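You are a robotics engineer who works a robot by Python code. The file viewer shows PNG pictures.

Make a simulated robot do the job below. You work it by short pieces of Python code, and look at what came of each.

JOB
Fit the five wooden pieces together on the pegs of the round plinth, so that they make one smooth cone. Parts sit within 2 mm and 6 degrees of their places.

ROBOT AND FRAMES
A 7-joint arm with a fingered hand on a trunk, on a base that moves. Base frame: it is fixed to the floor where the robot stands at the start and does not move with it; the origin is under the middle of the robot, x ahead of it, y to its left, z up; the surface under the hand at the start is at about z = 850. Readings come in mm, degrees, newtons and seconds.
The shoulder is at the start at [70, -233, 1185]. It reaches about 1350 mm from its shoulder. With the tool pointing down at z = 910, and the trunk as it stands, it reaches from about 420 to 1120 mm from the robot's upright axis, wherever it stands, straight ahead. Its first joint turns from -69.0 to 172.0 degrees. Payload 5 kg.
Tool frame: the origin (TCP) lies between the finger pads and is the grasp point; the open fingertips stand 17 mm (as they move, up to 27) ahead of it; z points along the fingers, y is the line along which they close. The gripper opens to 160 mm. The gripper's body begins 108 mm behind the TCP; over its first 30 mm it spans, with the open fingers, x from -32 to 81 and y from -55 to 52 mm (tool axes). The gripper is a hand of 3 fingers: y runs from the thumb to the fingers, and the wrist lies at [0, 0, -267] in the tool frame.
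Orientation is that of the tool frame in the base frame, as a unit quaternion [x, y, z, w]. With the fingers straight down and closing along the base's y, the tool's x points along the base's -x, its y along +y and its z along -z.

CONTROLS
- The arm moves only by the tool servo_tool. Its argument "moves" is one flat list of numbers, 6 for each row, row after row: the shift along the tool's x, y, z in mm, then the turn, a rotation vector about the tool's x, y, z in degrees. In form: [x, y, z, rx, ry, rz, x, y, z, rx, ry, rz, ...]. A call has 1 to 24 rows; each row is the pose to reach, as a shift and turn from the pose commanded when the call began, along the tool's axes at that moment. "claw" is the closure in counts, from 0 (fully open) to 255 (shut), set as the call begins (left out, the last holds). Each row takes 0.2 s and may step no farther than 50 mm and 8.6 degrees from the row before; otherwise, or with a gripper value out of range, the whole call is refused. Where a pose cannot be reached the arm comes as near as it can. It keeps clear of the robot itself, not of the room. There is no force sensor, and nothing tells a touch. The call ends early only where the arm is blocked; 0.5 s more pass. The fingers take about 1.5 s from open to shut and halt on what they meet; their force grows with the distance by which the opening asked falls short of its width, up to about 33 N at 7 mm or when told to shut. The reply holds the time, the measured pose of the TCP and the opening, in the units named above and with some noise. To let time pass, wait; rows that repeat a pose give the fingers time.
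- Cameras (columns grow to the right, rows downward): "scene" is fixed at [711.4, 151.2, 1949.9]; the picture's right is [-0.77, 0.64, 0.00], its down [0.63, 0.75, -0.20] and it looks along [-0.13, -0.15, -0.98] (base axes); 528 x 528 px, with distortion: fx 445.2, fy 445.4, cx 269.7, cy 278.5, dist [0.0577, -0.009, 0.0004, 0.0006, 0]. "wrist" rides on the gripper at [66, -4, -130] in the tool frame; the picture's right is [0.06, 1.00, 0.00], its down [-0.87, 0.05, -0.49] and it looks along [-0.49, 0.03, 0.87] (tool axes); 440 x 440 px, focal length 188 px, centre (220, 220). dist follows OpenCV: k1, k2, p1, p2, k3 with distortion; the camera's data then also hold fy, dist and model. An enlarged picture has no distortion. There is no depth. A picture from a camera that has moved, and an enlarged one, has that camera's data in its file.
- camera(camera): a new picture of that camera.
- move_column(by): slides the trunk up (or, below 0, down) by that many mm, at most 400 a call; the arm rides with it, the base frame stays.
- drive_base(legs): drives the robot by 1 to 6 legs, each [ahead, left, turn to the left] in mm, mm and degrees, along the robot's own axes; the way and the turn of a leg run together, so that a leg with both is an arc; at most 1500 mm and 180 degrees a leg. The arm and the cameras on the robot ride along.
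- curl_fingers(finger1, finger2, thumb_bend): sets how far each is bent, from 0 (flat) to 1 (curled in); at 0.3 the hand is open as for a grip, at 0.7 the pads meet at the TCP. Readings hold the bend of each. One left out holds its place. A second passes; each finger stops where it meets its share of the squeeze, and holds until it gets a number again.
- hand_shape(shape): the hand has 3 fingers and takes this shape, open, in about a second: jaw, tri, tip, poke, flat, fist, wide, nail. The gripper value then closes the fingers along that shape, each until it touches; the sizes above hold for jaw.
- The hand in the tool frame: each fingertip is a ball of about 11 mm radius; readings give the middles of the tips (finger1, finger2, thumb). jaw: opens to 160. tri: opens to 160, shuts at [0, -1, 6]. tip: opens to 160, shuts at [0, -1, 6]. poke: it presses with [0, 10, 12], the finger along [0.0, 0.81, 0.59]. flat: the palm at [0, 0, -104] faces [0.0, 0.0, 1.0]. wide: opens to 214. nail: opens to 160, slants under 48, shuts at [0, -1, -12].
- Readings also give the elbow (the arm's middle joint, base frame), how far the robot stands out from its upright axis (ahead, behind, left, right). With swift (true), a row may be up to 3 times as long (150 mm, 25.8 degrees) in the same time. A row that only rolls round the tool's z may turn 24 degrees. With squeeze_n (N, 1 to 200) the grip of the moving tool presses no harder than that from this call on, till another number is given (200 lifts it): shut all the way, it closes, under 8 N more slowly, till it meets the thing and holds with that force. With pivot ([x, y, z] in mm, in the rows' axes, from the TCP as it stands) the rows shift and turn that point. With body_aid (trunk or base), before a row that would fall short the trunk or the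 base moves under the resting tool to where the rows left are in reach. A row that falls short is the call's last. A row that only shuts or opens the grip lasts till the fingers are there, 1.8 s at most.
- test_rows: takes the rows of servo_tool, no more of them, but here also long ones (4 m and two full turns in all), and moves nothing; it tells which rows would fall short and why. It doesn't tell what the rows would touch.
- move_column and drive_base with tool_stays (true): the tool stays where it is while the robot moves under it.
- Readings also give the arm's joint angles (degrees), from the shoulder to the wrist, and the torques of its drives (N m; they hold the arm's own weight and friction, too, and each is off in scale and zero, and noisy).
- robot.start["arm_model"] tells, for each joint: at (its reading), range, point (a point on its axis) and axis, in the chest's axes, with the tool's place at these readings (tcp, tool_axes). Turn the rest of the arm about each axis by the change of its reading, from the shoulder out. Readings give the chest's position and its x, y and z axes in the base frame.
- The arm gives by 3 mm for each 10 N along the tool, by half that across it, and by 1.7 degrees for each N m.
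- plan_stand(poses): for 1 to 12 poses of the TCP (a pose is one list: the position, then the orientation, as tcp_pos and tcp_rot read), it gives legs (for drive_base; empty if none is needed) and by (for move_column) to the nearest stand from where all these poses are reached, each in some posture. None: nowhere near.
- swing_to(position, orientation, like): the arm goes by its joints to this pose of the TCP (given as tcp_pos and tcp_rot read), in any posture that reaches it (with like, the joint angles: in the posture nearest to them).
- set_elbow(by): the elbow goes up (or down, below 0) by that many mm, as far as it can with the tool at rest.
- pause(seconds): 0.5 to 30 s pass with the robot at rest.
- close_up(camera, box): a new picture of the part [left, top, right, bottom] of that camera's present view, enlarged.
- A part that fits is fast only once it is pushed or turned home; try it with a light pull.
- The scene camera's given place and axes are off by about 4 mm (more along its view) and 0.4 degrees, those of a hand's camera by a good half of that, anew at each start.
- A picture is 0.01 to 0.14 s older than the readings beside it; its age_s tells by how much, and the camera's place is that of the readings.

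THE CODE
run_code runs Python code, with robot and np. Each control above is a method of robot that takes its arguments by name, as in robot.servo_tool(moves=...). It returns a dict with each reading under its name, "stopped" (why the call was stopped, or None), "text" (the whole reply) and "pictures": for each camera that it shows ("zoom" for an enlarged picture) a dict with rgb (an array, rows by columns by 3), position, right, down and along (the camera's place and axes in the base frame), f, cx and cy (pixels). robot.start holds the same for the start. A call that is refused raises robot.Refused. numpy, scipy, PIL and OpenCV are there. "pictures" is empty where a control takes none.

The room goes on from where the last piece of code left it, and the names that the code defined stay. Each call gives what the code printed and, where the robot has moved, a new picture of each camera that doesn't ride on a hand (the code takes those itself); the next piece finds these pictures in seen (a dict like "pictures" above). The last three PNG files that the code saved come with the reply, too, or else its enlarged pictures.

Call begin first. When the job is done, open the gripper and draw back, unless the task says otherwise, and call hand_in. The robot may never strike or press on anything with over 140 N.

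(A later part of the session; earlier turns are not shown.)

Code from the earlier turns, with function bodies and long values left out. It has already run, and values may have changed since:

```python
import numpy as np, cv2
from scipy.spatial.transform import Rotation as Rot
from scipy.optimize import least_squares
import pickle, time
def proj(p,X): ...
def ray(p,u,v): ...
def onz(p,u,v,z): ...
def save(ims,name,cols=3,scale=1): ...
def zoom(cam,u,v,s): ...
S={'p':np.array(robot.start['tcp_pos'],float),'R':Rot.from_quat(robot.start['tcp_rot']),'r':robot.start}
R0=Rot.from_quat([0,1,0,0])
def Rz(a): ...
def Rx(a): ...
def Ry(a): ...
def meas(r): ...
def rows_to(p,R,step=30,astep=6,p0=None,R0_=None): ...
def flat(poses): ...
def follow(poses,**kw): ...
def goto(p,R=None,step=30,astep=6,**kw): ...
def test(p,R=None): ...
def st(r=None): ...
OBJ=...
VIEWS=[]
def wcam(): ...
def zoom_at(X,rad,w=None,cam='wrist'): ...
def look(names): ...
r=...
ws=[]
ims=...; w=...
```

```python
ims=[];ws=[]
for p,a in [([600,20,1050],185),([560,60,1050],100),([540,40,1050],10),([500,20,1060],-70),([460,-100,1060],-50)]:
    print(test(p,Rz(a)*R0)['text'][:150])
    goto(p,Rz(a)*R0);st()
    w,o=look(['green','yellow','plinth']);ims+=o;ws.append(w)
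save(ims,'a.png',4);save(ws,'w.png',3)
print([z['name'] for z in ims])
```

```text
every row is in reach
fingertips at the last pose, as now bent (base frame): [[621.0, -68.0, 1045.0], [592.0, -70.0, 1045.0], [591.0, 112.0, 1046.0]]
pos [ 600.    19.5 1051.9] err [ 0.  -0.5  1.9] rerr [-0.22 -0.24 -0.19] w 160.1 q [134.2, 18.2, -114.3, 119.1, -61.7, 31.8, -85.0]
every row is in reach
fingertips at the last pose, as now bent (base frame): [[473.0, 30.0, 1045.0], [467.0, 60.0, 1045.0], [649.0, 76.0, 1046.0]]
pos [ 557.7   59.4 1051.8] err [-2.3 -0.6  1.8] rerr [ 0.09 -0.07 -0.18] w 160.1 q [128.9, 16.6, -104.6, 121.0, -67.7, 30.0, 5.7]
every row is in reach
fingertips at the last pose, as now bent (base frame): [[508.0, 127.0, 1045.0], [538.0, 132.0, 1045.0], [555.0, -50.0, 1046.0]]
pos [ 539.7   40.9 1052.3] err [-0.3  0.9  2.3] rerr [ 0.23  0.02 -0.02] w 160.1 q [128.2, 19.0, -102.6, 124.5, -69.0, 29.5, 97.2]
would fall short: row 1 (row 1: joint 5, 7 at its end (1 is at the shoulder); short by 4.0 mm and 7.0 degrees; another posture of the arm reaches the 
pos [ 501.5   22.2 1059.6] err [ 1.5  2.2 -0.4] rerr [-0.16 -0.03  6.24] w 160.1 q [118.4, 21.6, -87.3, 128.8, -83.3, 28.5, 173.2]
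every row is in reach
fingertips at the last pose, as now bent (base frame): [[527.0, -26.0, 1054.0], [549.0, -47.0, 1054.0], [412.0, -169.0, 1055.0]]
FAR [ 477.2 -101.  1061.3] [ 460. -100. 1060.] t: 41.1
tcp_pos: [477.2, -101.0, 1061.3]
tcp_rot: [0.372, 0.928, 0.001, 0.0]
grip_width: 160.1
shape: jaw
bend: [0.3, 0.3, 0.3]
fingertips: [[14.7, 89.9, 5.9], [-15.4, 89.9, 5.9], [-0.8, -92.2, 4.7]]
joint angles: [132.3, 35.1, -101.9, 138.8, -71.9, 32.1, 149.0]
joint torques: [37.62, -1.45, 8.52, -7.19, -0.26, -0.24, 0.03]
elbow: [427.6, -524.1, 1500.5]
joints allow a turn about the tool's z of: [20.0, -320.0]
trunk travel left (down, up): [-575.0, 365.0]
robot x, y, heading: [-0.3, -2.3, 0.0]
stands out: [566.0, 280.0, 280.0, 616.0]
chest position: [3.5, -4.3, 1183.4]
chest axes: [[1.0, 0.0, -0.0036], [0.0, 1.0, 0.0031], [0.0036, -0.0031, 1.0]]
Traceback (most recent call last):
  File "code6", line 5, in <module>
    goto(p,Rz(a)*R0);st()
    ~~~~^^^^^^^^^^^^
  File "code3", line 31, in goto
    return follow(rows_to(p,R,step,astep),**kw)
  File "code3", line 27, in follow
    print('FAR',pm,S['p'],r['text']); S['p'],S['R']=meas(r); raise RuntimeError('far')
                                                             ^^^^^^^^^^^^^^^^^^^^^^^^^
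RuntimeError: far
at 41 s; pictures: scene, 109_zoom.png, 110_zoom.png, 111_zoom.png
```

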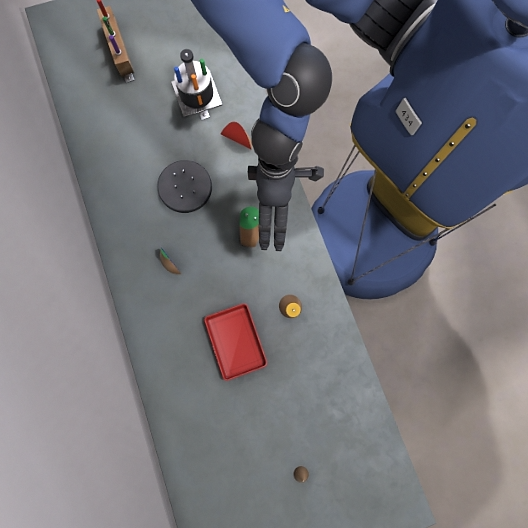

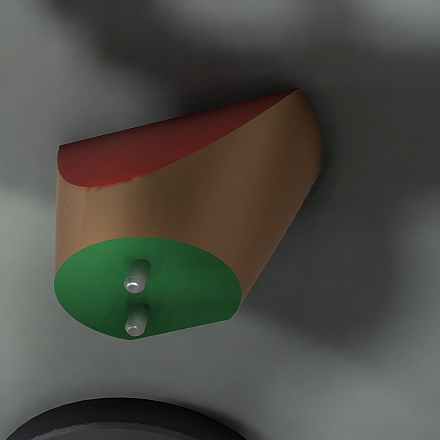

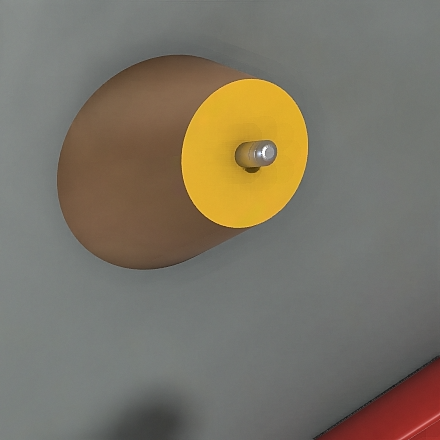

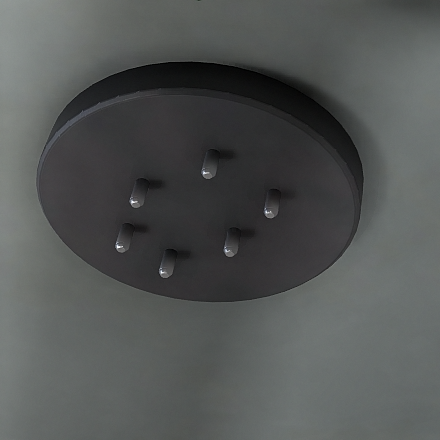

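```python
def follow(poses,check=True,**kw):
    for i in range(0,len(poses),24):
        ch=poses[i:i+24]
        if check:
            t=robot.test_rows(moves=flat(ch))['text']
            if not t.startswith('every row'):
                raise RuntimeError('unreachable: '+t)
        r=robot.servo_tool(moves=flat(ch),**kw); S['r']=r
        if r['stopped'] or 'short' in r['text']:
            print('STOPPED',r['stopped'],r['text']); S['p'],S['R']=meas(r); raise RuntimeError('stopped')
        S['p'],S['R']=ch[-1]
        pm,Rm=meas(r)
        if np.linalg.norm(pm-S['p'])>12:
            print('FAR',pm,S['p'],r['text']); raise RuntimeError('far')
    return r
save(ims,'a.png',4);save(ws,'w.png',4)
print([(i,z['name'],z['vid']) for i,z in enumerate(VIEWS)])
```

```text
[(0, 'plinth', 0), (1, 'red', 0), (2, 'green', 0), (3, 'blue', 0), (4, 'plinth', 1), (5, 'red', 1), (6, 'green', 1), (7, 'blue', 1), (8, 'plinth', 2), (9, 'red', 2), (10, 'green', 2), (11, 'blue', 2), (12, 'plinth', 3), (13, 'red', 3), (14, 'green', 3), (15, 'blue', 3), (16, 'plinth', 4), (17, 'red', 4), (18, 'green', 4), (19, 'blue', 4), (20, 'plinth', 5), (21, 'red', 5), (22, 'green', 5), (23, 'blue', 5), (24, 'plinth', 6), (25, 'red', 6), (26, 'green', 6), (27, 'blue', 6), (28, 'green', 7), (29, 'yellow', 7), (30, 'plinth', 7), (31, 'yellow', 8), (32, 'green', 9), (33, 'yellow', 9), (34, 'green', 10), (35, 'yellow', 10), (36, 'plinth', 10)]
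at 41 s; pictures: a.png, w.png
```

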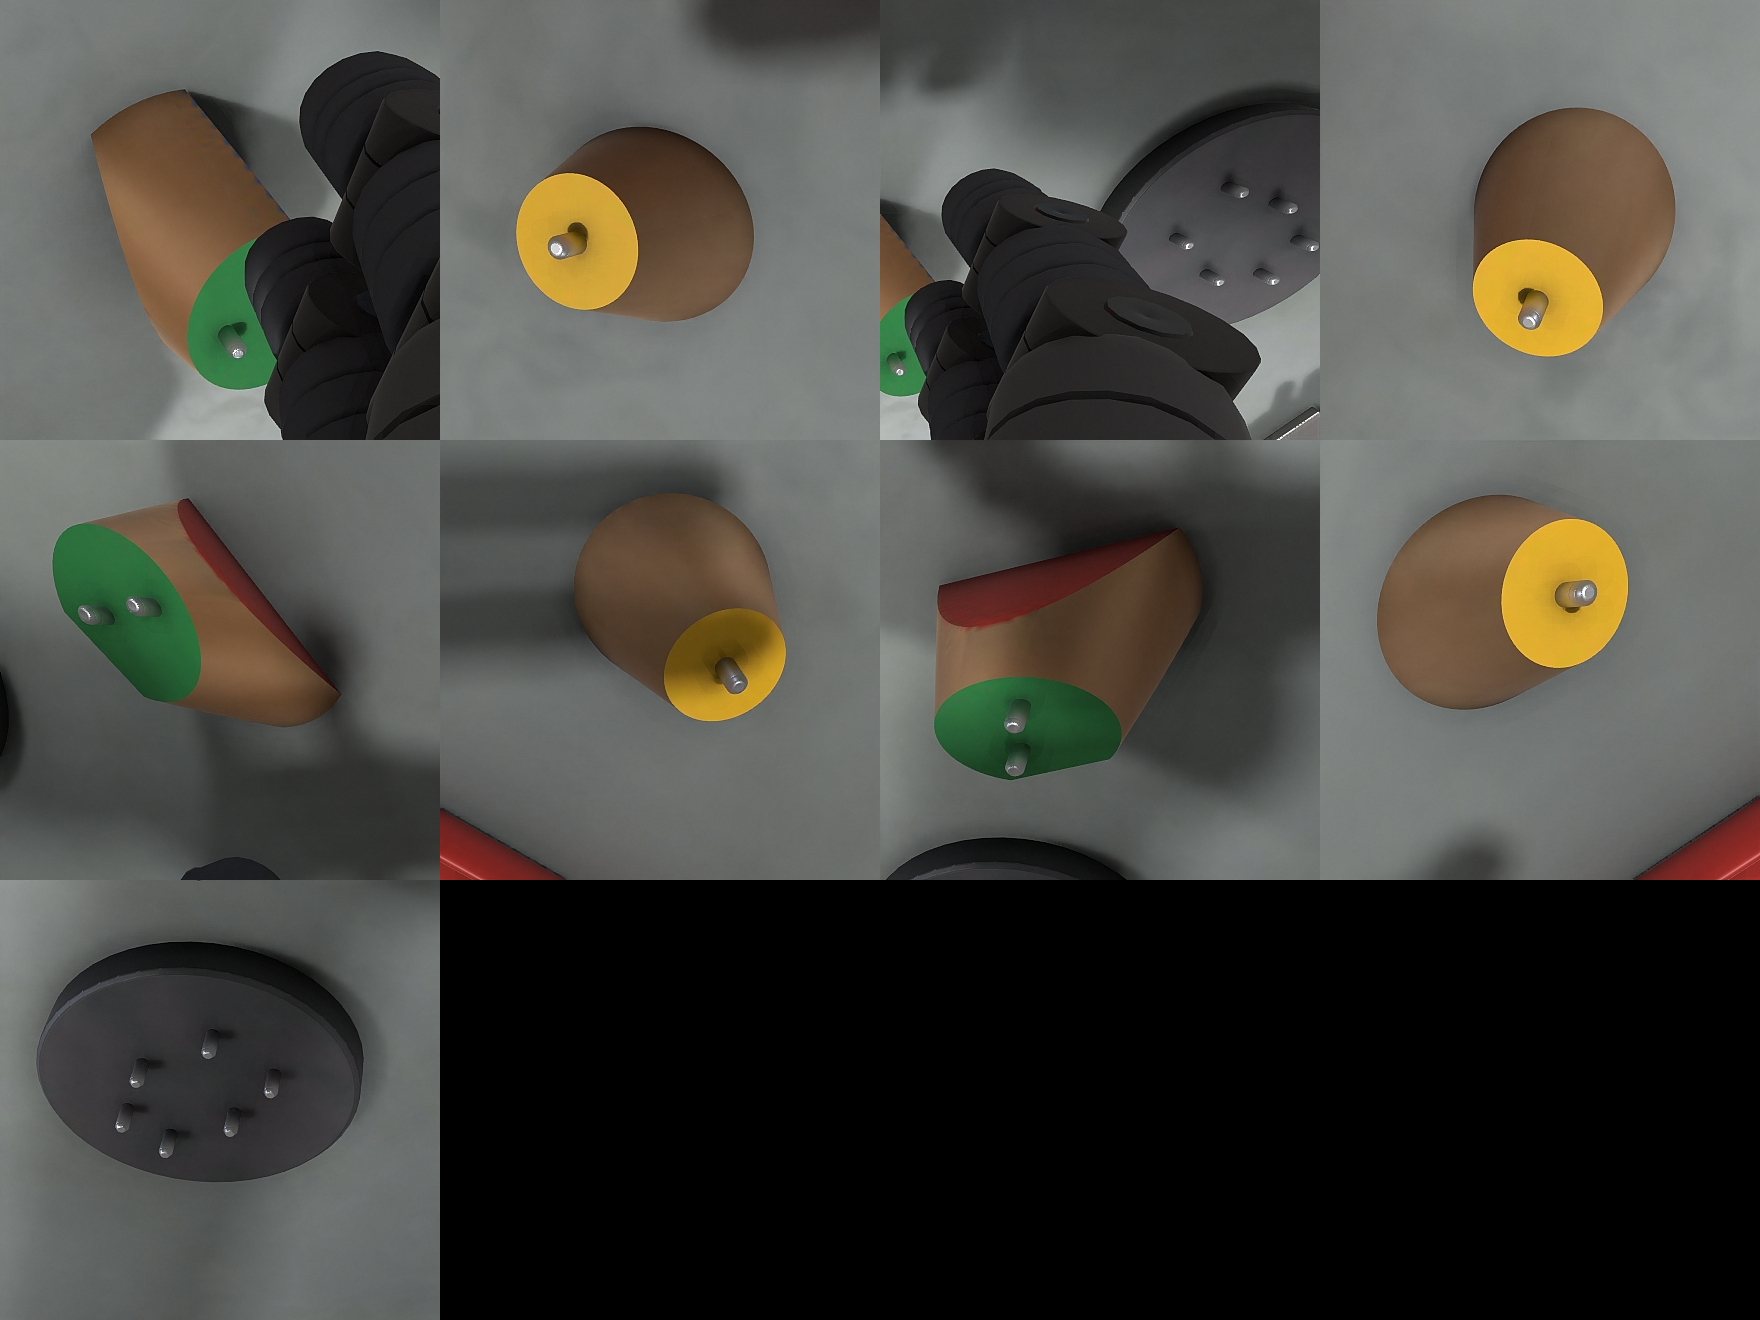

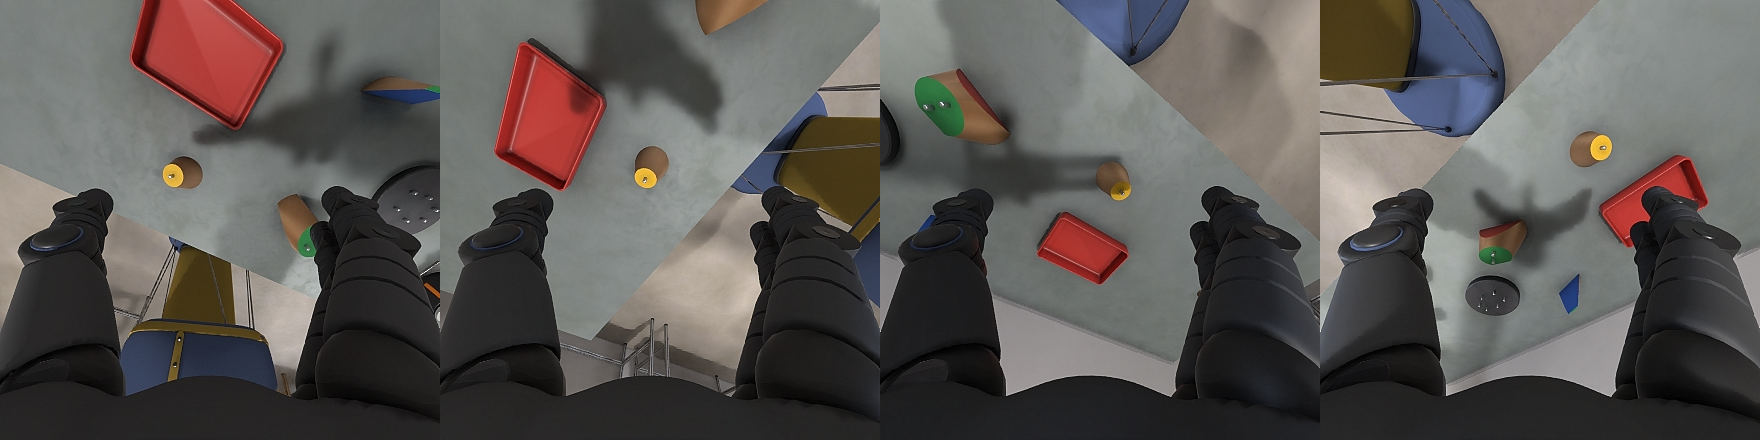

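```python
OBS={0:dict(A=(138,146),B=(222,137),C=(306,193),D=(278,273),E=(197,257),F=(123,205)),
4:dict(B=(144,157),C=(243,140),D=(285,219),E=(217,261),F=(133,272),A=(99,220)),
8:dict(C=(180,137),B=(124,215),A=(135,288),F=(192,307),E=(246,246),D=(268,169)),
12:dict(A=(229,110),B=(289,168),C=(298,266),D=(224,300),E=(182,233),F=(171,141)),
16:dict(A=(296,153),B=(293,239),C=(238,314),D=(170,286),E=(188,204),F=(242,128)),
20:dict(F=(306,187),A=(311,241),B=(248,292),C=(165,301),D=(152,229),E=(226,191)),
3:dict(b0=(88,143),b1=(305,162),t1=(281,287),t0=(180,279)),
7:dict(b0=(47,240),b1=(264,98),t1=(284,244),t0=(177,308)),
11:dict(b0=(90,361),b1=(180,80),t1=(281,180),t0=(230,318)),
15:dict(b0=(155,74),b1=(309,231),t1=(270,331),t0=(198,264)),
19:dict(b0=(272,48),b1=(286,307),t1=(204,352),t0=(193,233)),
23:dict(b0=(381,162),t0=(272,235)),27:dict(b1=(71,251)),
2:dict(gb0=(66,133),gb1=(166,282),gt0=(163,211),gt1=(209,286),r0=(139,54),P1=(240,215),P2=(324,198)),
6:dict(gb0=(76,271),gb1=(249,282),gt0=(143,265),gt1=(233,271),P1=(183,211),P2=(225,133)),
10:dict(gb0=(177,332),gb1=(294,201),gt0=(191,283),gt1=(251,211),P1=(175,219),P2=(147,135)),
18:dict(gb0=(283,37),gb1=(97,168),gt0=(277,192),gt1=(184,250),P1=(286,273),P2=(302,343)),
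22:dict(gb0=(370,125),gb1=(140,97),gt0=(323,247),gt1=(210,235),P1=(280,316),P2=(237,379)),
26:dict(gb0=(348,236),gb1=(208,74),gt0=(312,313),gt1=(245,241),P1=(246,346),P2=(170,372),r1=(117,123)),
28:dict(gb1=(186,90),r1=(91,134)),32:dict(r1=(339,254),P1=(86,174),P2=(134,165)),34:dict(r1=(298,89),r0=(59,146),P2=(133,285),P1=(133,329)),
1:dict(ra=(119,218),rb=(347,114)),5:dict(ra=(189,303),rb=(235,31)),9:dict(ra=(265,300),rb=(119,55)),17:dict(ra=(210,94),rb=(197,346)),25:dict(ra=(293,189),rb=(63,228)),
29:dict(Y=(116,248)),31:dict(Y=(210,321)),33:dict(Y=(298,244)),35:dict(Y=(267,153))}
def camR(p):
    M=np.c_[p['right'],p['down'],p['along']];U,_,Vt=np.linalg.svd(M);return U@Vt
def fix(p,d):
    M=camR(p);q=dict(p);q['position']=p['position']+M@d[:3];M=M@Rot.from_rotvec(np.radians(d[3:6])).as_matrix()
    q['right'],q['down'],q['along']=M.T;return q
def tri(l):
    A=np.zeros((3,3));b=np.zeros(3)
    for p,(u,v) in l:
        d=ray(p,u,v);P=np.eye(3)-np.outer(d,d);A+=P;b+=P@p['position']
    return np.linalg.solve(A,b)
names=sorted({k for o in OBS.values() for k in o})
X0=np.array([tri([(VIEWS[i],o[n]) for i,o in OBS.items() if n in o]) for n in names])
def res(x,pr=False):
    d=x[:6];X=x[6:].reshape(-1,3);out=[]
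    for i,o in OBS.items():
        q=fix(VIEWS[i],d);e=proj(q,X[[names.index(n) for n in o]])-np.array(list(o.values()))-0.0
        if pr: print(i,VIEWS[i]['vid'],e.mean(0),np.abs(e).max().round(1))
        out+=list(e.ravel())
    return np.r_[out,d[:3]/2.5,d[3:]/0.3]
s=least_squares(res,np.r_[np.zeros(6),X0.ravel()],loss='soft_l1')
res(s.x,True);print(s.x[:6],np.std(s.fun));DC=s.x[:6]
PT=dict(zip(names,s.x[6:].reshape(-1,3)))
for n in names: print(n,PT[n])
```

```text
0 0 [-1.62  0.5 ] 1.8
4 1 [3.62 0.49] 4.8
8 2 [-0.5  -0.32] 1.2
12 3 [-0.17 -0.14] 0.6
16 4 [ 2.85 -0.63] 3.6
20 5 [-1.93  0.78] 3.5
3 0 [-2.08  1.34] 2.2
7 1 [3.05 0.32] 4.7
11 2 [-0.59 -1.18] 2.1
15 3 [-1.26  0.39] 1.7
19 4 [ 3.5 -0.9] 4.8
23 5 [-0.01  0.53] 0.5
27 6 [-0.76  0.5 ] 0.8
2 0 [-0.04 -0.01] 1.3
6 1 [2.54 0.7 ] 3.8
10 2 [-1.68 -0.97] 3.1
18 4 [ 4.48 -0.27] 5.5
22 5 [-0.89 -0.55] 2.2
26 6 [ 0.83 -1.16] 2.6
28 7 [-2.77  3.88] 4.8
32 9 [-0.33  0.3 ] 0.7
34 10 [-0.15  0.68] 1.4
1 0 [-0.41 -0.24] 0.8
5 1 [4.15 1.57] 4.7
9 2 [-2.2   0.14] 3.1
17 4 [3.85 0.62] 4.7
25 6 [-0.24 -2.76] 3.5
29 7 [-0.2   0.54] 0.5
31 8 [-0.56 -0.16] 0.6
33 9 [-3.48  0.43] 3.5
35 10 [-0.2  -1.92] 1.9
[ 1.5  -0.53  0.36 -0.04  0.26 -0.39] 1.762000255918222
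A [ 553.7  -372.33  877.96]
B [ 548.06 -341.4   878.05]
C [ 566.8  -309.45  878.46]
D [ 599.43 -319.16  878.84]
E [ 595.27 -351.24  878.05]
F [ 576.83 -379.13  878.17]
P1 [ 513.34 -155.94  941.65]
P2 [ 505.28 -134.05  948.17]
Y [572.54  90.76 899.35]
b0 [ 721.73 -251.48  852.52]
b1 [ 724.24 -165.88  853.56]
gb0 [ 499.42 -194.05  854.19]
gb1 [ 559.77 -132.68  853.84]
gt0 [ 516.78 -175.85  927.29]
gt1 [ 541.6  -150.88  927.51]
r0 [ 468.18 -170.18  852.36]
r1 [ 534.95 -101.66  853.51]
ra [ 409.9  -402.67  854.45]
rb [ 373.17 -314.49  853.74]
t0 [ 722.54 -225.43  926.8 ]
t1 [ 723.28 -191.6   927.05]
at 41 s; pictures: none, as the robot has not moved
```

```python
from scipy.ndimage import map_coordinates, gaussian_filter
SH=dict(R=50.,H=190.,a=25.,ta=0.,b=14.,tb=0.25,g0=82.,gx=-0.31,gy=0.,y0=125.,top=186.,PR=70.,PH=15.,ch=1.5,pr=3.,ph=11.,pt=1.7,
  p1x=8.4,p1y=-6.1,p2x=-12.6,p2y=3.9,pl=11.,pdx=0.,pdy=0.,yl=11.,yx=0.,yy=0.)
def planes(n,s):
    B=(np.array([0,0,-1.]),0.);bl=(np.array([1,0,s['ta']]),s['a']);rd=(np.array([-1,0,-s['tb']]),s['b'])
    gr=(np.array([-s['gx'],-s['gy'],1]),s['g0']);ye=(np.array([0,0,1.]),s['y0']);tp=(np.array([0,0,1.]),s['top'])
    ng=lambda p:(-p[0],-p[1])
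    return dict(green=[B,bl,rd,gr],blue=[B,ng(bl),gr],red=[B,ng(rd)],yellow=[ng(gr),ye],tip=[ng(ye),tp])[n]
def conept(s,phi,t): return np.c_[s['R']*(1-t)*np.cos(phi),s['R']*(1-t)*np.sin(phi),t*s['H']+0*phi]
def conen(s,phi): return np.c_[np.cos(phi),np.sin(phi),s['R']/s['H']+0*phi]
def curve(n,s,key,t):
    if key[0]=='pc':
        N,d=planes(n,s)[key[1]];b=conept(s,t,0*t);ap=np.array([0,0,s['H']])
        den=(ap-b)@N;den=np.where(abs(den)<1e-9,1e-9,den);k=(d-b@N)/den;return b+(ap-b)*k[:,None]
    if key[0]=='pp':
        P=planes(n,s);(N1,d1),(N2,d2)=P[key[1]],P[key[2]]
        xz=np.linalg.solve(np.array([N1[[0,2]],N2[[0,2]]]),np.array([d1-N1[1]*t,d2-N2[1]*t]));return np.c_[xz[0],t,xz[1]]
    if key[0]=='sil': return conept(s,key[1]+0*t,t)
    if key[0]=='rim':
        r,z={0:(s['PR'],-s['PH']),1:(s['PR'],-s['ch']),2:(s['PR']-s['ch'],0)}[key[1]];return np.c_[r*np.cos(t),r*np.sin(t),z+0*t]
    if key[0] in('ps','ptop','pbase'):
        b,d,L=pegs(n,s)[key[1]];e1=np.cross([0,1,0],d);e1/=np.linalg.norm(e1);e2=np.cross(d,e1)
        if key[0]=='ps': return b+np.outer(t*L,d)+s['pr']*(np.cos(key[2])*e1+np.sin(key[2])*e2)
        o=np.outer(np.cos(t),e1)+np.outer(np.sin(t),e2)
        if key[0]=='ptop': return b+L*d+s['pt']*o
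        X=b+s['pr']*o
        if n=='green':
            N,dd=planes(n,s)[3];X=X+np.outer((dd-X@N)/(d@N),d)
        return X
def pegs(n,s):
    z=np.array([0,0,1.])
    if n=='plinth': return [(np.array([s[k+'x'],s[k+'y'],0]),z,s['ph']) for k in 'ABCDEF']
    if n=='green':
        d=np.array([s['pdx'],s['pdy'],1]);d/=np.linalg.norm(d)
        return [(np.array([s[k+'x'],s[k+'y'],s['g0']+s['gx']*s[k+'x']+s['gy']*s[k+'y']]),d,s['pl']) for k in('p1','p2')]
    if n=='yellow': return [(np.array([s['yx'],s['yy'],s['y0']]),z,s['yl'])]
    return []
def thin(X,t,sp):
    keep=[];last=None
    for i in range(len(t)):
        if last is None or np.linalg.norm(X[i]-last)>=sp: keep.append(i);last=X[i]
    return t[keep]
def samples(n,s,c,sp=2.0,peg=True,allv=False):
    out=[]
    if n=='plinth':
        t=np.linspace(0,2*np.pi,int(300/sp),endpoint=False);nn=np.c_[np.cos(t),np.sin(t),0*t]
        X=curve(n,s,('rim',1),t);f=((c-X)*nn).sum(1)/np.linalg.norm(c-X,axis=1)
        out+=[(('rim',0),t[f>0.12]),(('rim',1),t[f<-0.0]),(('rim',2),t[f>-0.1])]
    else:
        P=planes(n,s)
        def ins(X,skip,cone,m=1.0):
            ok=np.ones(len(X),bool)
            for j,(N,d) in enumerate(P):
                if j not in skip: ok&=(X@N-d)/np.linalg.norm(N)<-m
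            if cone: ok&=np.hypot(X[:,0],X[:,1])<s['R']*(1-X[:,2]/s['H'])-m
            return ok&(X[:,2]<s['H'])
        ff=[(c@N-d)/np.linalg.norm(N)/np.linalg.norm(c-[0,0,50]) for N,d in P]
        for i in range(len(P)):
            t=np.linspace(-np.pi,np.pi,1500);X=curve(n,s,('pc',i),t);fc=((c-X)*conen(s,t)).sum(1)/np.linalg.norm(c-X,axis=1)
            ok=ins(X,[i],False)&((fc>0)|(ff[i]>0)|allv)
            if 0<ff[i]<0.04 and not allv: ok&=False
            out.append((('pc',i),thin(X[ok],t[ok],sp)))
            for j in range(i):
                if abs(np.linalg.det(np.array([P[i][0][[0,2]],P[j][0][[0,2]]])))<1e-3: continue
                if max(ff[i],ff[j])<0.04 and not allv: continue
                t=np.arange(-50,50,sp);X=curve(n,s,('pp',i,j),t);out.append((('pp',i,j),t[ins(X,[i,j],True)]))
        k=s['R']*(1-c[2]/s['H'])/np.hypot(c[0],c[1])
        if abs(k)<1:
            for sg in(-1,1):
                ph=np.arctan2(c[1],c[0])+sg*np.arccos(k);t=np.arange(0,1,sp/s['H']);X=conept(s,ph+0*t,t)
                out.append((('sil',ph),t[ins(X,[],False,3)]))
    if peg:
        for i,(b,d,L) in enumerate(pegs(n,s)):
            e1=np.cross([0,1,0],d);e1/=np.linalg.norm(e1);e2=np.cross(d,e1);v=c-b;a=np.arctan2(v@e2,v@e1)
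            out.append((('ptop',i),np.linspace(0,2*np.pi,10,endpoint=False)))
            for sg in(-1,1): out.append((('ps',i,a+sg*np.pi/2),np.linspace(0.1,0.7,5)))
            out.append((('pbase',i),a+np.linspace(-1.1,1.1,5)))
    return [(k,t) for k,t in out if len(t)]
def TP(T,X): return T[1].apply(X)+T[0]
def Tinv(T): return (-T[1].inv().apply(T[0]),T[1].inv())
def Tmul(A,B): return (TP(A,B[0]),A[1]*B[1])
def match(q,n,s,T,rng,sp=2.0,peg=True,thr=5,mask=None):
    c=TP(Tinv(T),q['position']);out=[]
    if 'sm' not in q: q['sm']=gaussian_filter(q['rgb'].astype(np.float32),(0.8,0.8,0))
    im=q['sm'];Hh,W=im.shape[:2]
    for key,t in samples(n,s,c,sp,peg):
        X=TP(T,curve(n,s,key,t));u=proj(q,X);u2=proj(q,TP(T,curve(n,s,key,t+1e-4)));tg=u2-u;tg/=np.linalg.norm(tg,axis=1)[:,None]+1e-15
        nn=np.c_[-tg[:,1],tg[:,0]]
        rg=rng
        if key[0] in('ps','ptop','pbase'): rg=min(rng,max(1.5,1.0*q['f']/np.linalg.norm(c)))
        if key[0]=='rim': rg=min(rng,max(1.5,rng*0.7))
        o=np.arange(-rg-1,rg+1.01,0.25);G=u[:,None,:]+o[None,:,None]*nn[:,None,:]
        pr=np.stack([map_coordinates(im[...,k],[G[...,1]-0.5,G[...,0]-0.5],order=1,mode='nearest') for k in range(3)],-1)
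        g=np.linalg.norm(pr[:,4:]-pr[:,:-4],axis=2);oo=o[2:-2]
        j=np.argmax(g*(1-0.3*(oo/rg)**2),1);ar=np.arange(len(t))
        wv=np.clip(g-0.7*g[ar,j][:,None],0,None)*(abs(oo[None]-oo[j][:,None])<=1.6);off=(wv*oo).sum(1)/(wv.sum(1)+1e-9)
        ok=(g[ar,j]>thr)&(j>0)&(j<len(oo)-1)&(u[:,0]>3)&(u[:,1]>3)&(u[:,0]<W-3)&(u[:,1]<Hh-3)
        if mask is not None: ok&=mask(q,X,u)
        if ok.any(): out.append((key,t[ok],u[ok]+off[ok,None]*nn[ok],nn[ok]))
    return out
def eres(q,n,s,T,M):
    if not M: return np.zeros(0)
    X=np.vstack([curve(n,s,k,t) for k,t,e,nn in M]);u=proj(q,TP(T,X))
    return ((u-np.vstack([m[2] for m in M]))*np.vstack([m[3] for m in M])).sum(1)
def draw(q,items,s=None,sc=2,sp=2.0,allv=False):
    s=s or SH;im=cv2.resize(q['rgb'],None,fx=sc,fy=sc,interpolation=cv2.INTER_CUBIC)
    for it in items:
        n,T=it[:2];col=it[2] if len(it)>2 else (0,255,255)
        c=TP(Tinv(T),q['position'])
        for key,t in samples(n,s,c,sp,allv=allv):
            for u in proj(q,TP(T,curve(n,s,key,t))):
                if abs(u).max()<3000: cv2.circle(im,(int((u[0]*sc-.5)*16),int((u[1]*sc-.5)*16)),14,col,-1,cv2.LINE_AA,4)
    return im
ZT=853.5
def tablepose(n,s,x,y,yaw,zt):
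    if n=='plinth': return (np.array([x,y,zt+s['PH']]),Rz(yaw))
    if n=='tip': return (np.array([x,y,zt-s['y0']]),Rz(yaw))
    if n=='yellow':
        N=np.array([-s['gx'],-s['gy'],1]);N/=np.linalg.norm(N);ax=np.cross(N,[0,0,1]);Rr=Rz(yaw)*Rot.from_rotvec(ax/np.linalg.norm(ax)*np.arccos(N[2]))
        return (np.array([x,y,zt])-Rr.apply([0,0,s['g0']]),Rr)
    return (np.array([x,y,zt]),Rz(yaw))
def chord(p0,p1,xx,sign):
    d=(p1-p0)[:2];d/=np.linalg.norm(d);ex=sign*np.array([d[1],-d[0]]);c=(p0+p1)[:2]/2-xx*ex
    return [c[0],c[1],np.degrees(np.arctan2(ex[1],ex[0]))]
PO=dict(green=chord(PT['gb0'],PT['gb1'],25,1),blue=chord(PT['b0'],PT['b1'],25,1),red=chord(PT['ra'],PT['rb'],-14,1),plinth=[574.5,-343.5,-106.5],yellow=[576,75,80])
for k in 'ABCDEF':
    v=Rz(-PO['plinth'][2]).apply(PT[k]-np.r_[PO['plinth'][:2],0]);SH[k+'x'],SH[k+'y']=v[:2]
print(PO)
save([draw(fix(VIEWS[i],DC),[(VIEWS[i]['name'],tablepose(VIEWS[i]['name'],SH,*PO[VIEWS[i]['name']],ZT))],sc=1) for i in (0,12,36,1,17,25,2,22,34,15,29,31,33,35,32,23)],'a.png',4)
```

```text
{'green': [np.float64(511.77112421524953), np.float64(-145.83427260092168), np.float64(-44.51662259497019)], 'blue': [np.float64(697.9980450583762), np.float64(-207.945595851646), np.float64(-1.6828042622948216)], 'red': [np.float64(404.45939019372935), np.float64(-353.1992594977976), np.float64(22.610115368750105)], 'plinth': [574.5, -343.5, -106.5], 'yellow': [576, 75, 80]}
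at 41 s; pictures: a.png
```

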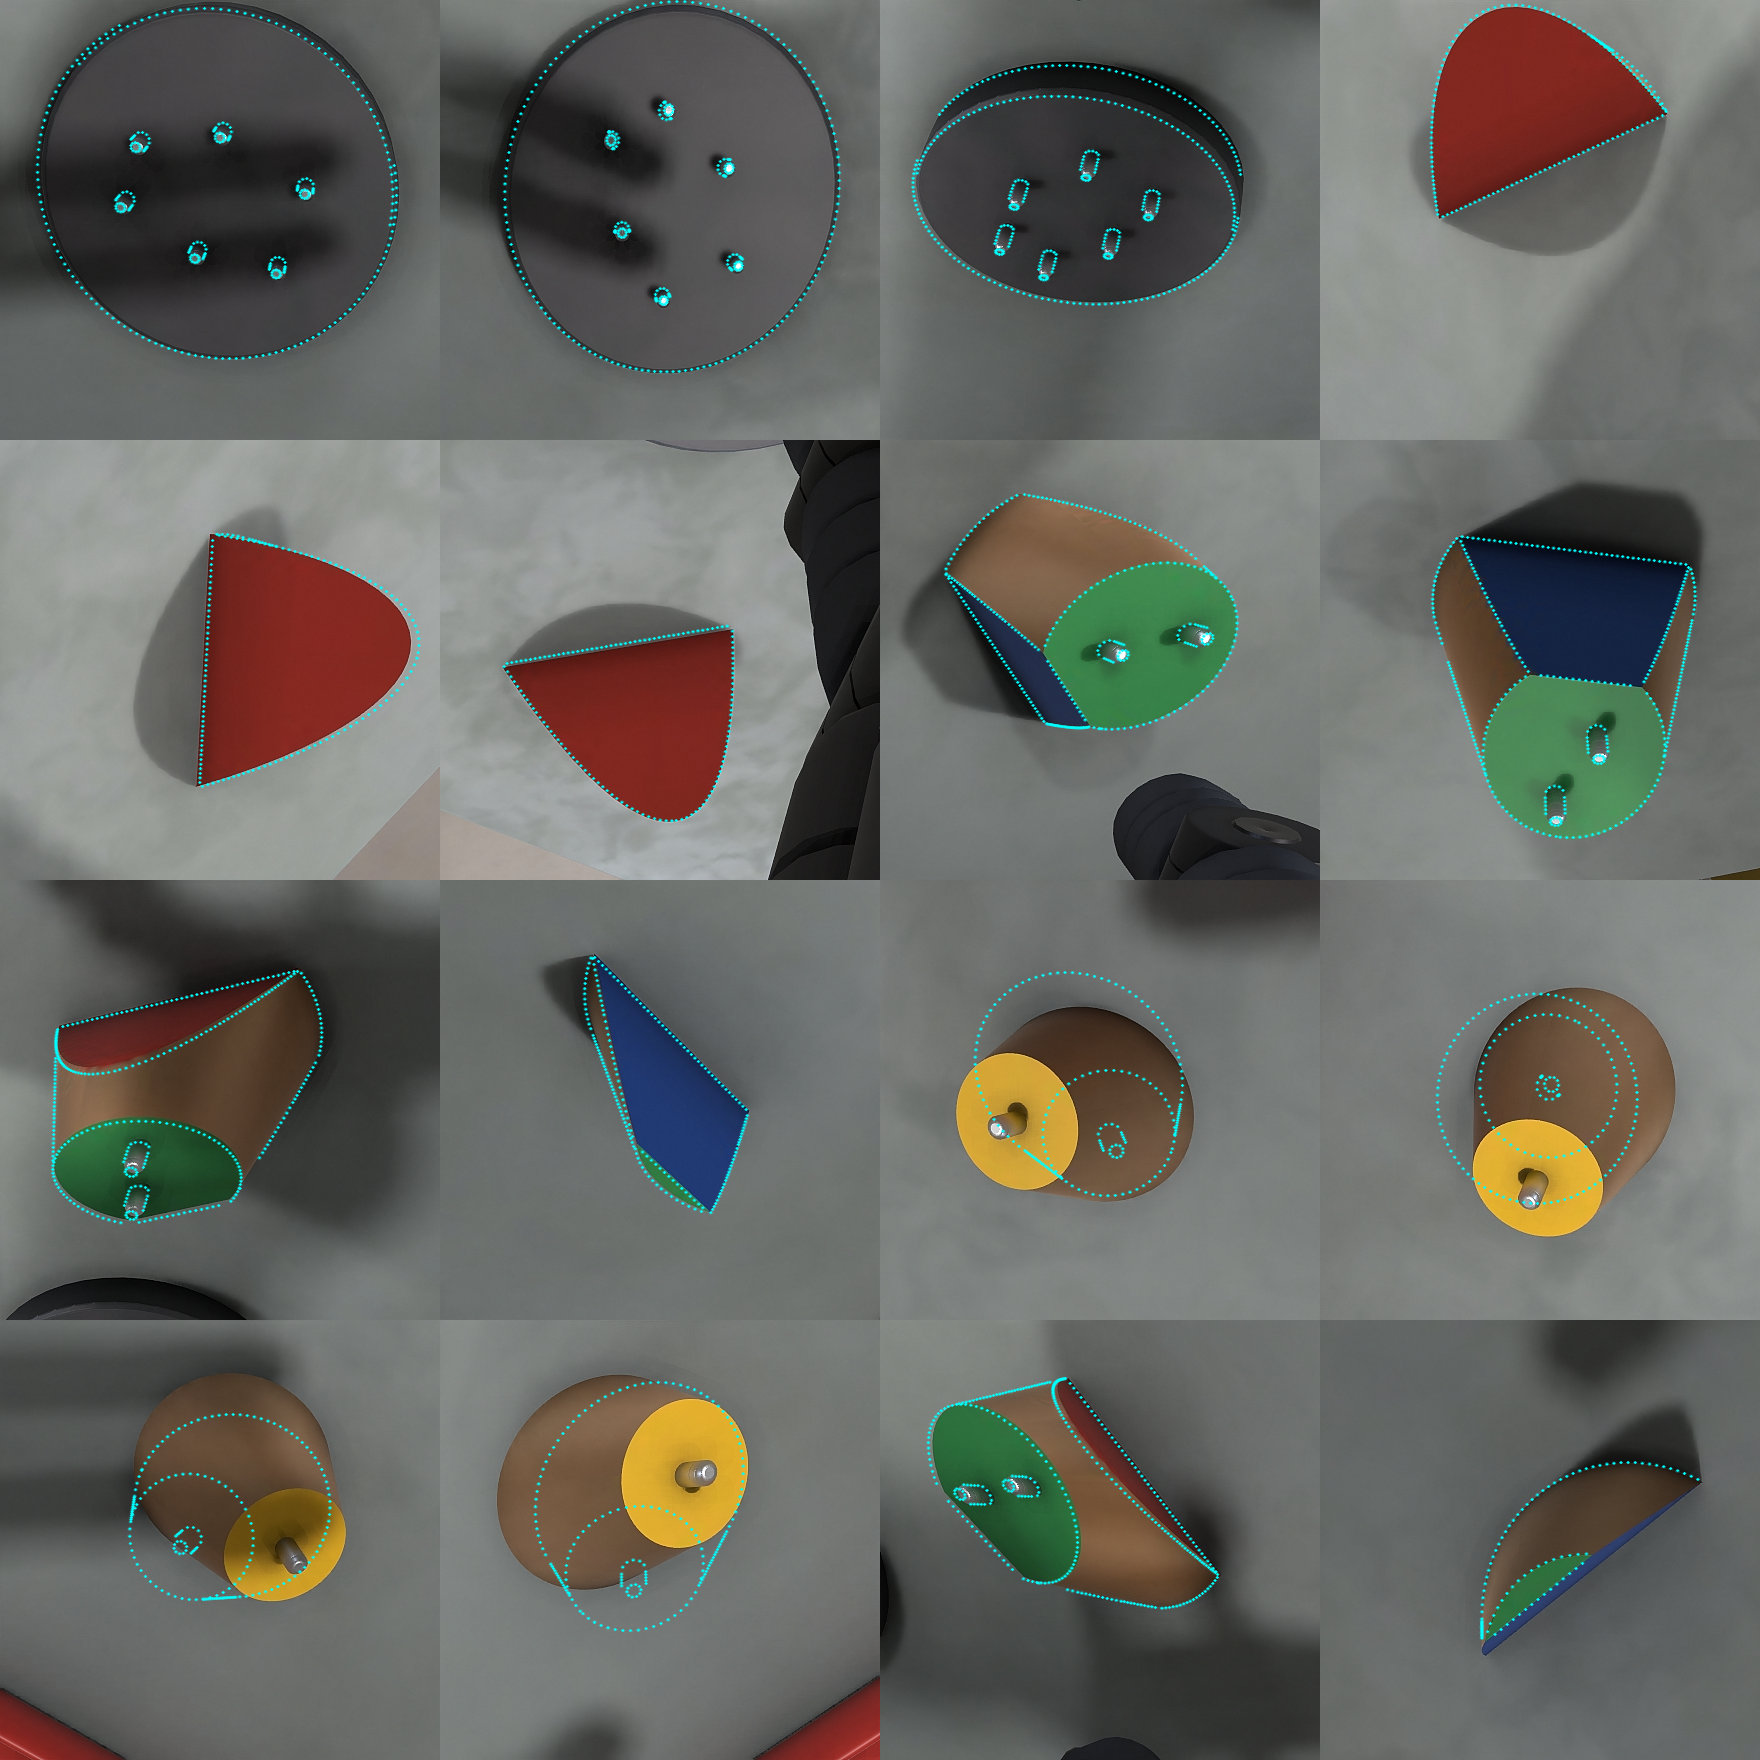

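```python
SH['y0']=118.;SH['PR']=69.5;PO['plinth']=[574.8,-342.5,-106.5]
for k in 'ABCDEF':
    v=Rz(-PO['plinth'][2]).apply(PT[k]-np.r_[PO['plinth'][:2],0]);SH[k+'x'],SH[k+'y']=v[:2]
PO['yellow']=[575,77,-80]
BAD={14,21,30,24,28,13}
VD={}
def jointfit(idx,skeys,pn,rng,fs=0.7,fitdc=True):
    global DC,ZT
    vids=sorted({VIEWS[i]['vid'] for i in idx})
    for v in vids: VD.setdefault(v,np.zeros(6))
    Ms={i:match(fix(VIEWS[i],DC+VD[VIEWS[i]['vid']]),VIEWS[i]['name'],SH,tablepose(VIEWS[i]['name'],SH,*PO[VIEWS[i]['name']],ZT),rng,sp=3) for i in idx}
    x0=np.r_[DC,ZT,[SH[k] for k in skeys],np.ravel([PO[n] for n in pn]),np.ravel([VD[v] for v in vids])]
    a=7+len(skeys);b=a+3*len(pn)
    def un(x):
        s=dict(SH);s.update(zip(skeys,x[7:a]));po=dict(PO);po.update(zip(pn,x[a:b].reshape(-1,3)));return x[:6],x[6],s,po,dict(zip(vids,x[b:].reshape(-1,6)))
    def rv(x,i):
        dc,zt,s,po,vd=un(x);V=VIEWS[i];n=V['name']
        return eres(fix(V,dc+vd[V['vid']]),n,s,tablepose(n,s,*po[n],zt),Ms[i])
    W=np.r_[[1/2.5]*3,[1/.3]*3,0,[1e-3]*len(skeys),[1e-3]*3*len(pn),([1/.6]*3+[1/.12]*3)*len(vids)]*3
    xp=x0.copy();xp[:6]=0;xp[b:]=0;x=x0.copy()
    for it in range(4):
        Hh=np.diag(W**2+1e-6);g=W**2*(x-xp);allr=[]
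        for i in idx:
            r0=rv(x,i);J=np.zeros((len(r0),len(x)));k=b+6*vids.index(VIEWS[i]['vid'])
            cols=list(range(6,a))+list(range(k,k+6))
            if VIEWS[i]['name'] in pn: j=a+3*pn.index(VIEWS[i]['name']);cols+=[j,j+1,j+2]
            for c in cols:
                xx=x.copy();xx[c]+=1e-5;J[:,c]=(rv(xx,i)-r0)/1e-5
            if fitdc: J[:,:6]=J[:,k:k+6]
            w=1/(1+(r0/fs)**2);Hh+=J.T@(J*w[:,None]);g+=J.T@(w*r0);allr+=list(r0)
        x-=np.linalg.solve(Hh,g)
    dc,ZT,s,po,vd=un(x);SH.update(s);PO.update(po);VD.update(vd)
    if fitdc: DC=dc
    print('med',np.median(np.abs(allr)).round(3),len(allr))
idx=[i for i in range(37) if i not in BAD]
pn=['green','blue','red','plinth','yellow']
sk=['R','H','a','b','tb','g0','gx','y0','PR']
t0=time.time()
for rng,fs in((10,4),(7,2),(5,1.5)): jointfit(idx,sk,pn,rng,fs)
sk2=sk+['ta','gy','PH','ch','pr','ph','pt','p1x','p1y','p2x','p2y','pl','pdx','pdy','yl','yx','yy']+[k+c for k in 'ABCDEF' for c in 'xy']
for rng,fs in((3,1),(2.5,0.6),(2,0.5)): jointfit(idx,sk2,pn,rng,fs)
print(time.time()-t0)
print({k:round(float(v),3) for k,v in SH.items()});print(PO,ZT,DC)
for v in VD: print(v,VD[v])
save([draw(fix(VIEWS[i],DC+VD[VIEWS[i]['vid']]),[(VIEWS[i]['name'],tablepose(VIEWS[i]['name'],SH,*PO[VIEWS[i]['name']],ZT))],sc=1,sp=4) for i in (0,12,36,1,17,25,2,22,34,15,29,31,33,35,32,23)],'a.png',4)
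```

```text
med 0.462 5022
med 0.362 5187
med 0.311 5307
med 0.191 5266
med 0.18 5350
med 0.177 5354
74.09002828598022
{'R': 49.996, 'H': 189.546, 'a': 25.063, 'ta': 0.0, 'b': 13.954, 'tb': 0.262, 'g0': 81.83, 'gx': -0.31, 'gy': -0.001, 'y0': 123.51, 'top': 186.0, 'PR': 70.075, 'PH': 15.973, 'ch': 2.344, 'pr': 2.968, 'ph': 10.666, 'pt': 1.827, 'p1x': 9.027, 'p1y': -5.999, 'p2x': -11.989, 'p2y': 4.026, 'pl': 10.578, 'pdx': -0.011, 'pdy': -0.011, 'yl': 11.03, 'yx': -0.016, 'yy': -0.029, 'Ax': 30.73, 'Ay': -18.842, 'Bx': 0.377, 'By': -26.693, 'Cx': -32.966, 'Cy': -10.394, 'Dx': -25.898, 'Dy': 22.892, 'Ex': 6.532, 'Ey': 21.155, 'Fx': 35.775, 'Fy': 4.661}
{'green': array([ 511.84, -145.67,  -44.3 ]), 'blue': array([ 697.97, -207.81,   -2.05]), 'red': array([ 404.23, -353.59,   22.44]), 'plinth': array([ 574.97, -342.94,  -94.43]), 'yellow': array([ 567.22,   75.86, -110.39])} 853.5130458343477 [ 2.19 -0.11 -0.07 -0.04  0.13 -0.39]
0 [-0.25  0.09 -0.6  -0.02 -0.03  0.02]
1 [ 0.68  0.08  0.36 -0.    0.11  0.01]
2 [-0.03 -0.13 -0.61  0.02  0.   -0.05]
3 [-0.1  -0.06 -0.35  0.   -0.04  0.01]
4 [ 0.46 -0.17 -0.24  0.05  0.1   0.02]
5 [-0.06 -0.31  0.84  0.04 -0.04  0.05]
6 [ 0.15 -0.46  0.53  0.11  0.03 -0.06]
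7 [-0.29  0.42  0.11 -0.09 -0.06 -0.04]
8 [-0.01  0.11  0.11 -0.03 -0.   -0.  ]
9 [-0.55  0.18  0.4  -0.04 -0.07 -0.01]
10 [ 0.12  0.24 -0.55 -0.04  0.01 -0.  ]
at 41 s; pictures: a.png
```

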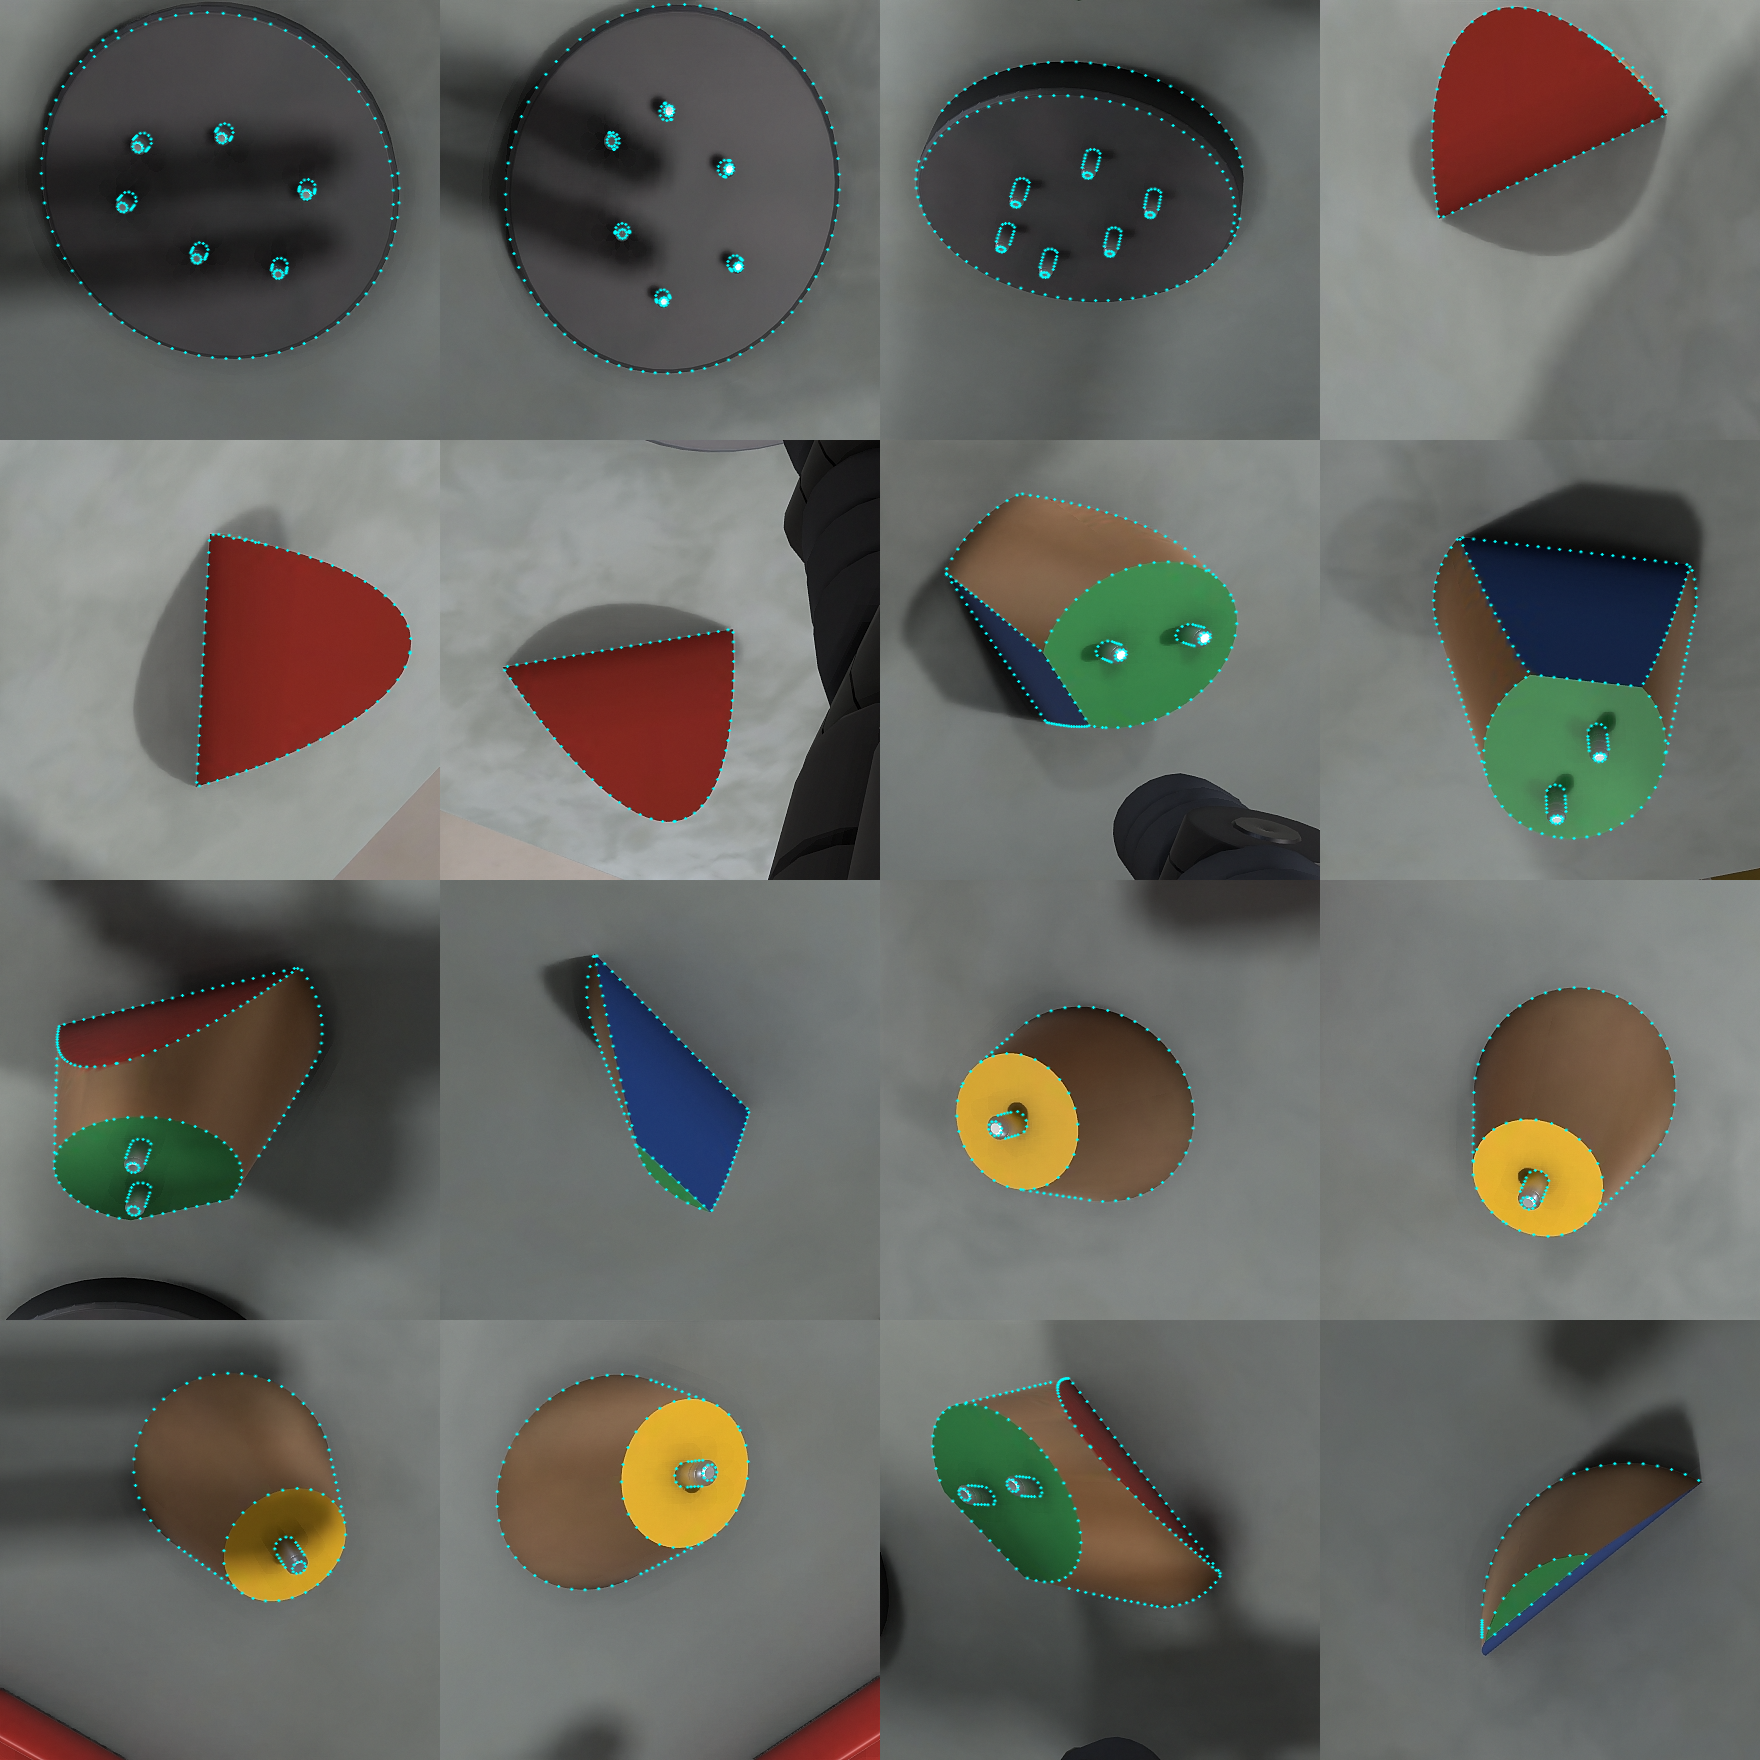

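```python
W6={k:TP(tablepose('plinth',SH,*PO['plinth'],ZT),np.array([SH[k+'x'],SH[k+'y'],0])) for k in 'ABCDEF'}
d=(W6['D']-W6['C'])+(W6['F']-W6['A']);yaw=np.degrees(np.arctan2(d[1],d[0]))-90;PO['plinth'][2]=yaw
for k in W6:
    v=TP(Tinv(tablepose('plinth',SH,*PO['plinth'],ZT)),W6[k]);SH[k+'x'],SH[k+'y']=v[:2];print(k,v)
print(PO['plinth'])
sc=seen['scene'] if 'scene' in seen else robot.start['pictures']['scene']
for uv in [(184,120),(222,106),(205,117),(208,62),(130,78)]: print(uv,onz(sc,*uv,856))
goto([520,-150,1080],Rz(-30)*R0)
ws=[]
for c in (100,150,180,200,220,240,255):
    r=goto(S['p'],claw=c);print(c,r['grip_width'],r['bend'],r['fingertips'])
    if c in(150,200,220,255): ws.append(wcam())
save(ws,'w.png',2,2)
r=goto(S['p'],claw=200)
for nm,p,a in [('red',[374.6,-365.8,890],-67.6),('red2',[374.6,-365.8,890],112.4),('redp',[584,-312,905],163.5),('redp2',[584,-312,905],-16.5),('blue',[730,-209,895],88),('bluep',[566,-374,910],-16.5),('tip',[808,378,875],45)]:
    path=rows_to(np.array([p[0],p[1],1080.]),Rz(0)*R0,1000,1000)+[(np.array([p[0],p[1],1080.]),Rz(a)*R0),(np.array(p,float),Rz(a)*R0)]
    print(nm,robot.test_rows(moves=flat(path))['text'].split('\n')[0])
```

```text
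A [ 33.98 -12.02   0.  ]
B [  5.94 -26.03   0.  ]
C [-30.07 -17.04   0.  ]
D [-30.1   16.99   0.  ]
E [ 1.98 22.05  0.  ]
F [34.02 12.02  0.  ]
[ 574.97 -342.94 -106.47]
(184, 120) [ 468.11 -499.76  856.  ]
(222, 106) [ 363.34 -466.55  856.  ]
(205, 117) [ 419.14 -470.39  856.  ]
(208, 62) [ 308.64 -596.92  856.  ]
(130, 78) [ 504.33 -695.74  856.  ]
100 96.1 [0.46, 0.46, 0.46] [[15.2, 58.0, 7.1], [-15.1, 58.4, 6.6], [0.4, -59.8, 4.4]]
150 57.2 [0.57, 0.57, 0.56] [[14.8, 38.3, 5.3], [-14.8, 37.9, 4.5], [-0.5, -37.0, 2.9]]
180 46.0 [0.58, 0.58, 0.59] [[15.6, 34.1, 6.1], [-14.8, 34.1, 5.3], [0.5, -35.1, 5.5]]
200 34.8 [0.62, 0.62, 0.61] [[15.6, 27.2, 6.0], [-14.4, 27.1, 6.0], [0.1, -27.6, 4.2]]
220 20.1 [0.66, 0.66, 0.65] [[15.3, 19.1, 5.8], [-15.0, 18.5, 6.3], [-0.1, -20.2, 3.8]]
240 8.5 [0.69, 0.69, 0.68] [[15.0, 14.1, 5.9], [-14.6, 13.6, 6.4], [-0.2, -14.8, 4.0]]
255 0.0 [0.72, 0.72, 0.7] [[15.6, 5.5, 4.8], [-15.2, 6.6, 4.4], [0.0, -4.4, 3.3]]
red would fall short: row 1, 2, 3 (row 1: joint 1, 3, 4 at its end (1 is at the shoulder); short by 127.0 mm and 15.0 degrees; the last pose is in reach with the trunk moved by 250.0 mm; with body_aid the robot looks for a place from which the rows are in reach)
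red2 would fall short: row 1, 2, 3 (row 1: joint 1, 3, 4 at its end (1 is at the shoulder); short by 127.0 mm and 15.0 degrees; the last pose is in reach with the trunk moved by 250.0 mm; with body_aid the robot looks for a place from which the rows are in reach)
redp would fall short: row 2, 3 (row 2: joint 5, 7 at its end (1 is at the shoulder); short by 1.0 mm and 90.0 degrees; another posture of the arm reaches the last pose; with body_aid the robot looks for a place from which the rows are in reach)
redp2 every row is in reach
blue every row is in reach
bluep every row is in reach
tip would fall short: row 1, 2, 3 (row 1: the arm would meet the robot's body; short by 35.0 mm and 2.0 degrees; another posture of the arm reaches the last pose; with body_aid the robot looks for a place from which the rows are in reach)
at 51 s; pictures: scene, w.png
```

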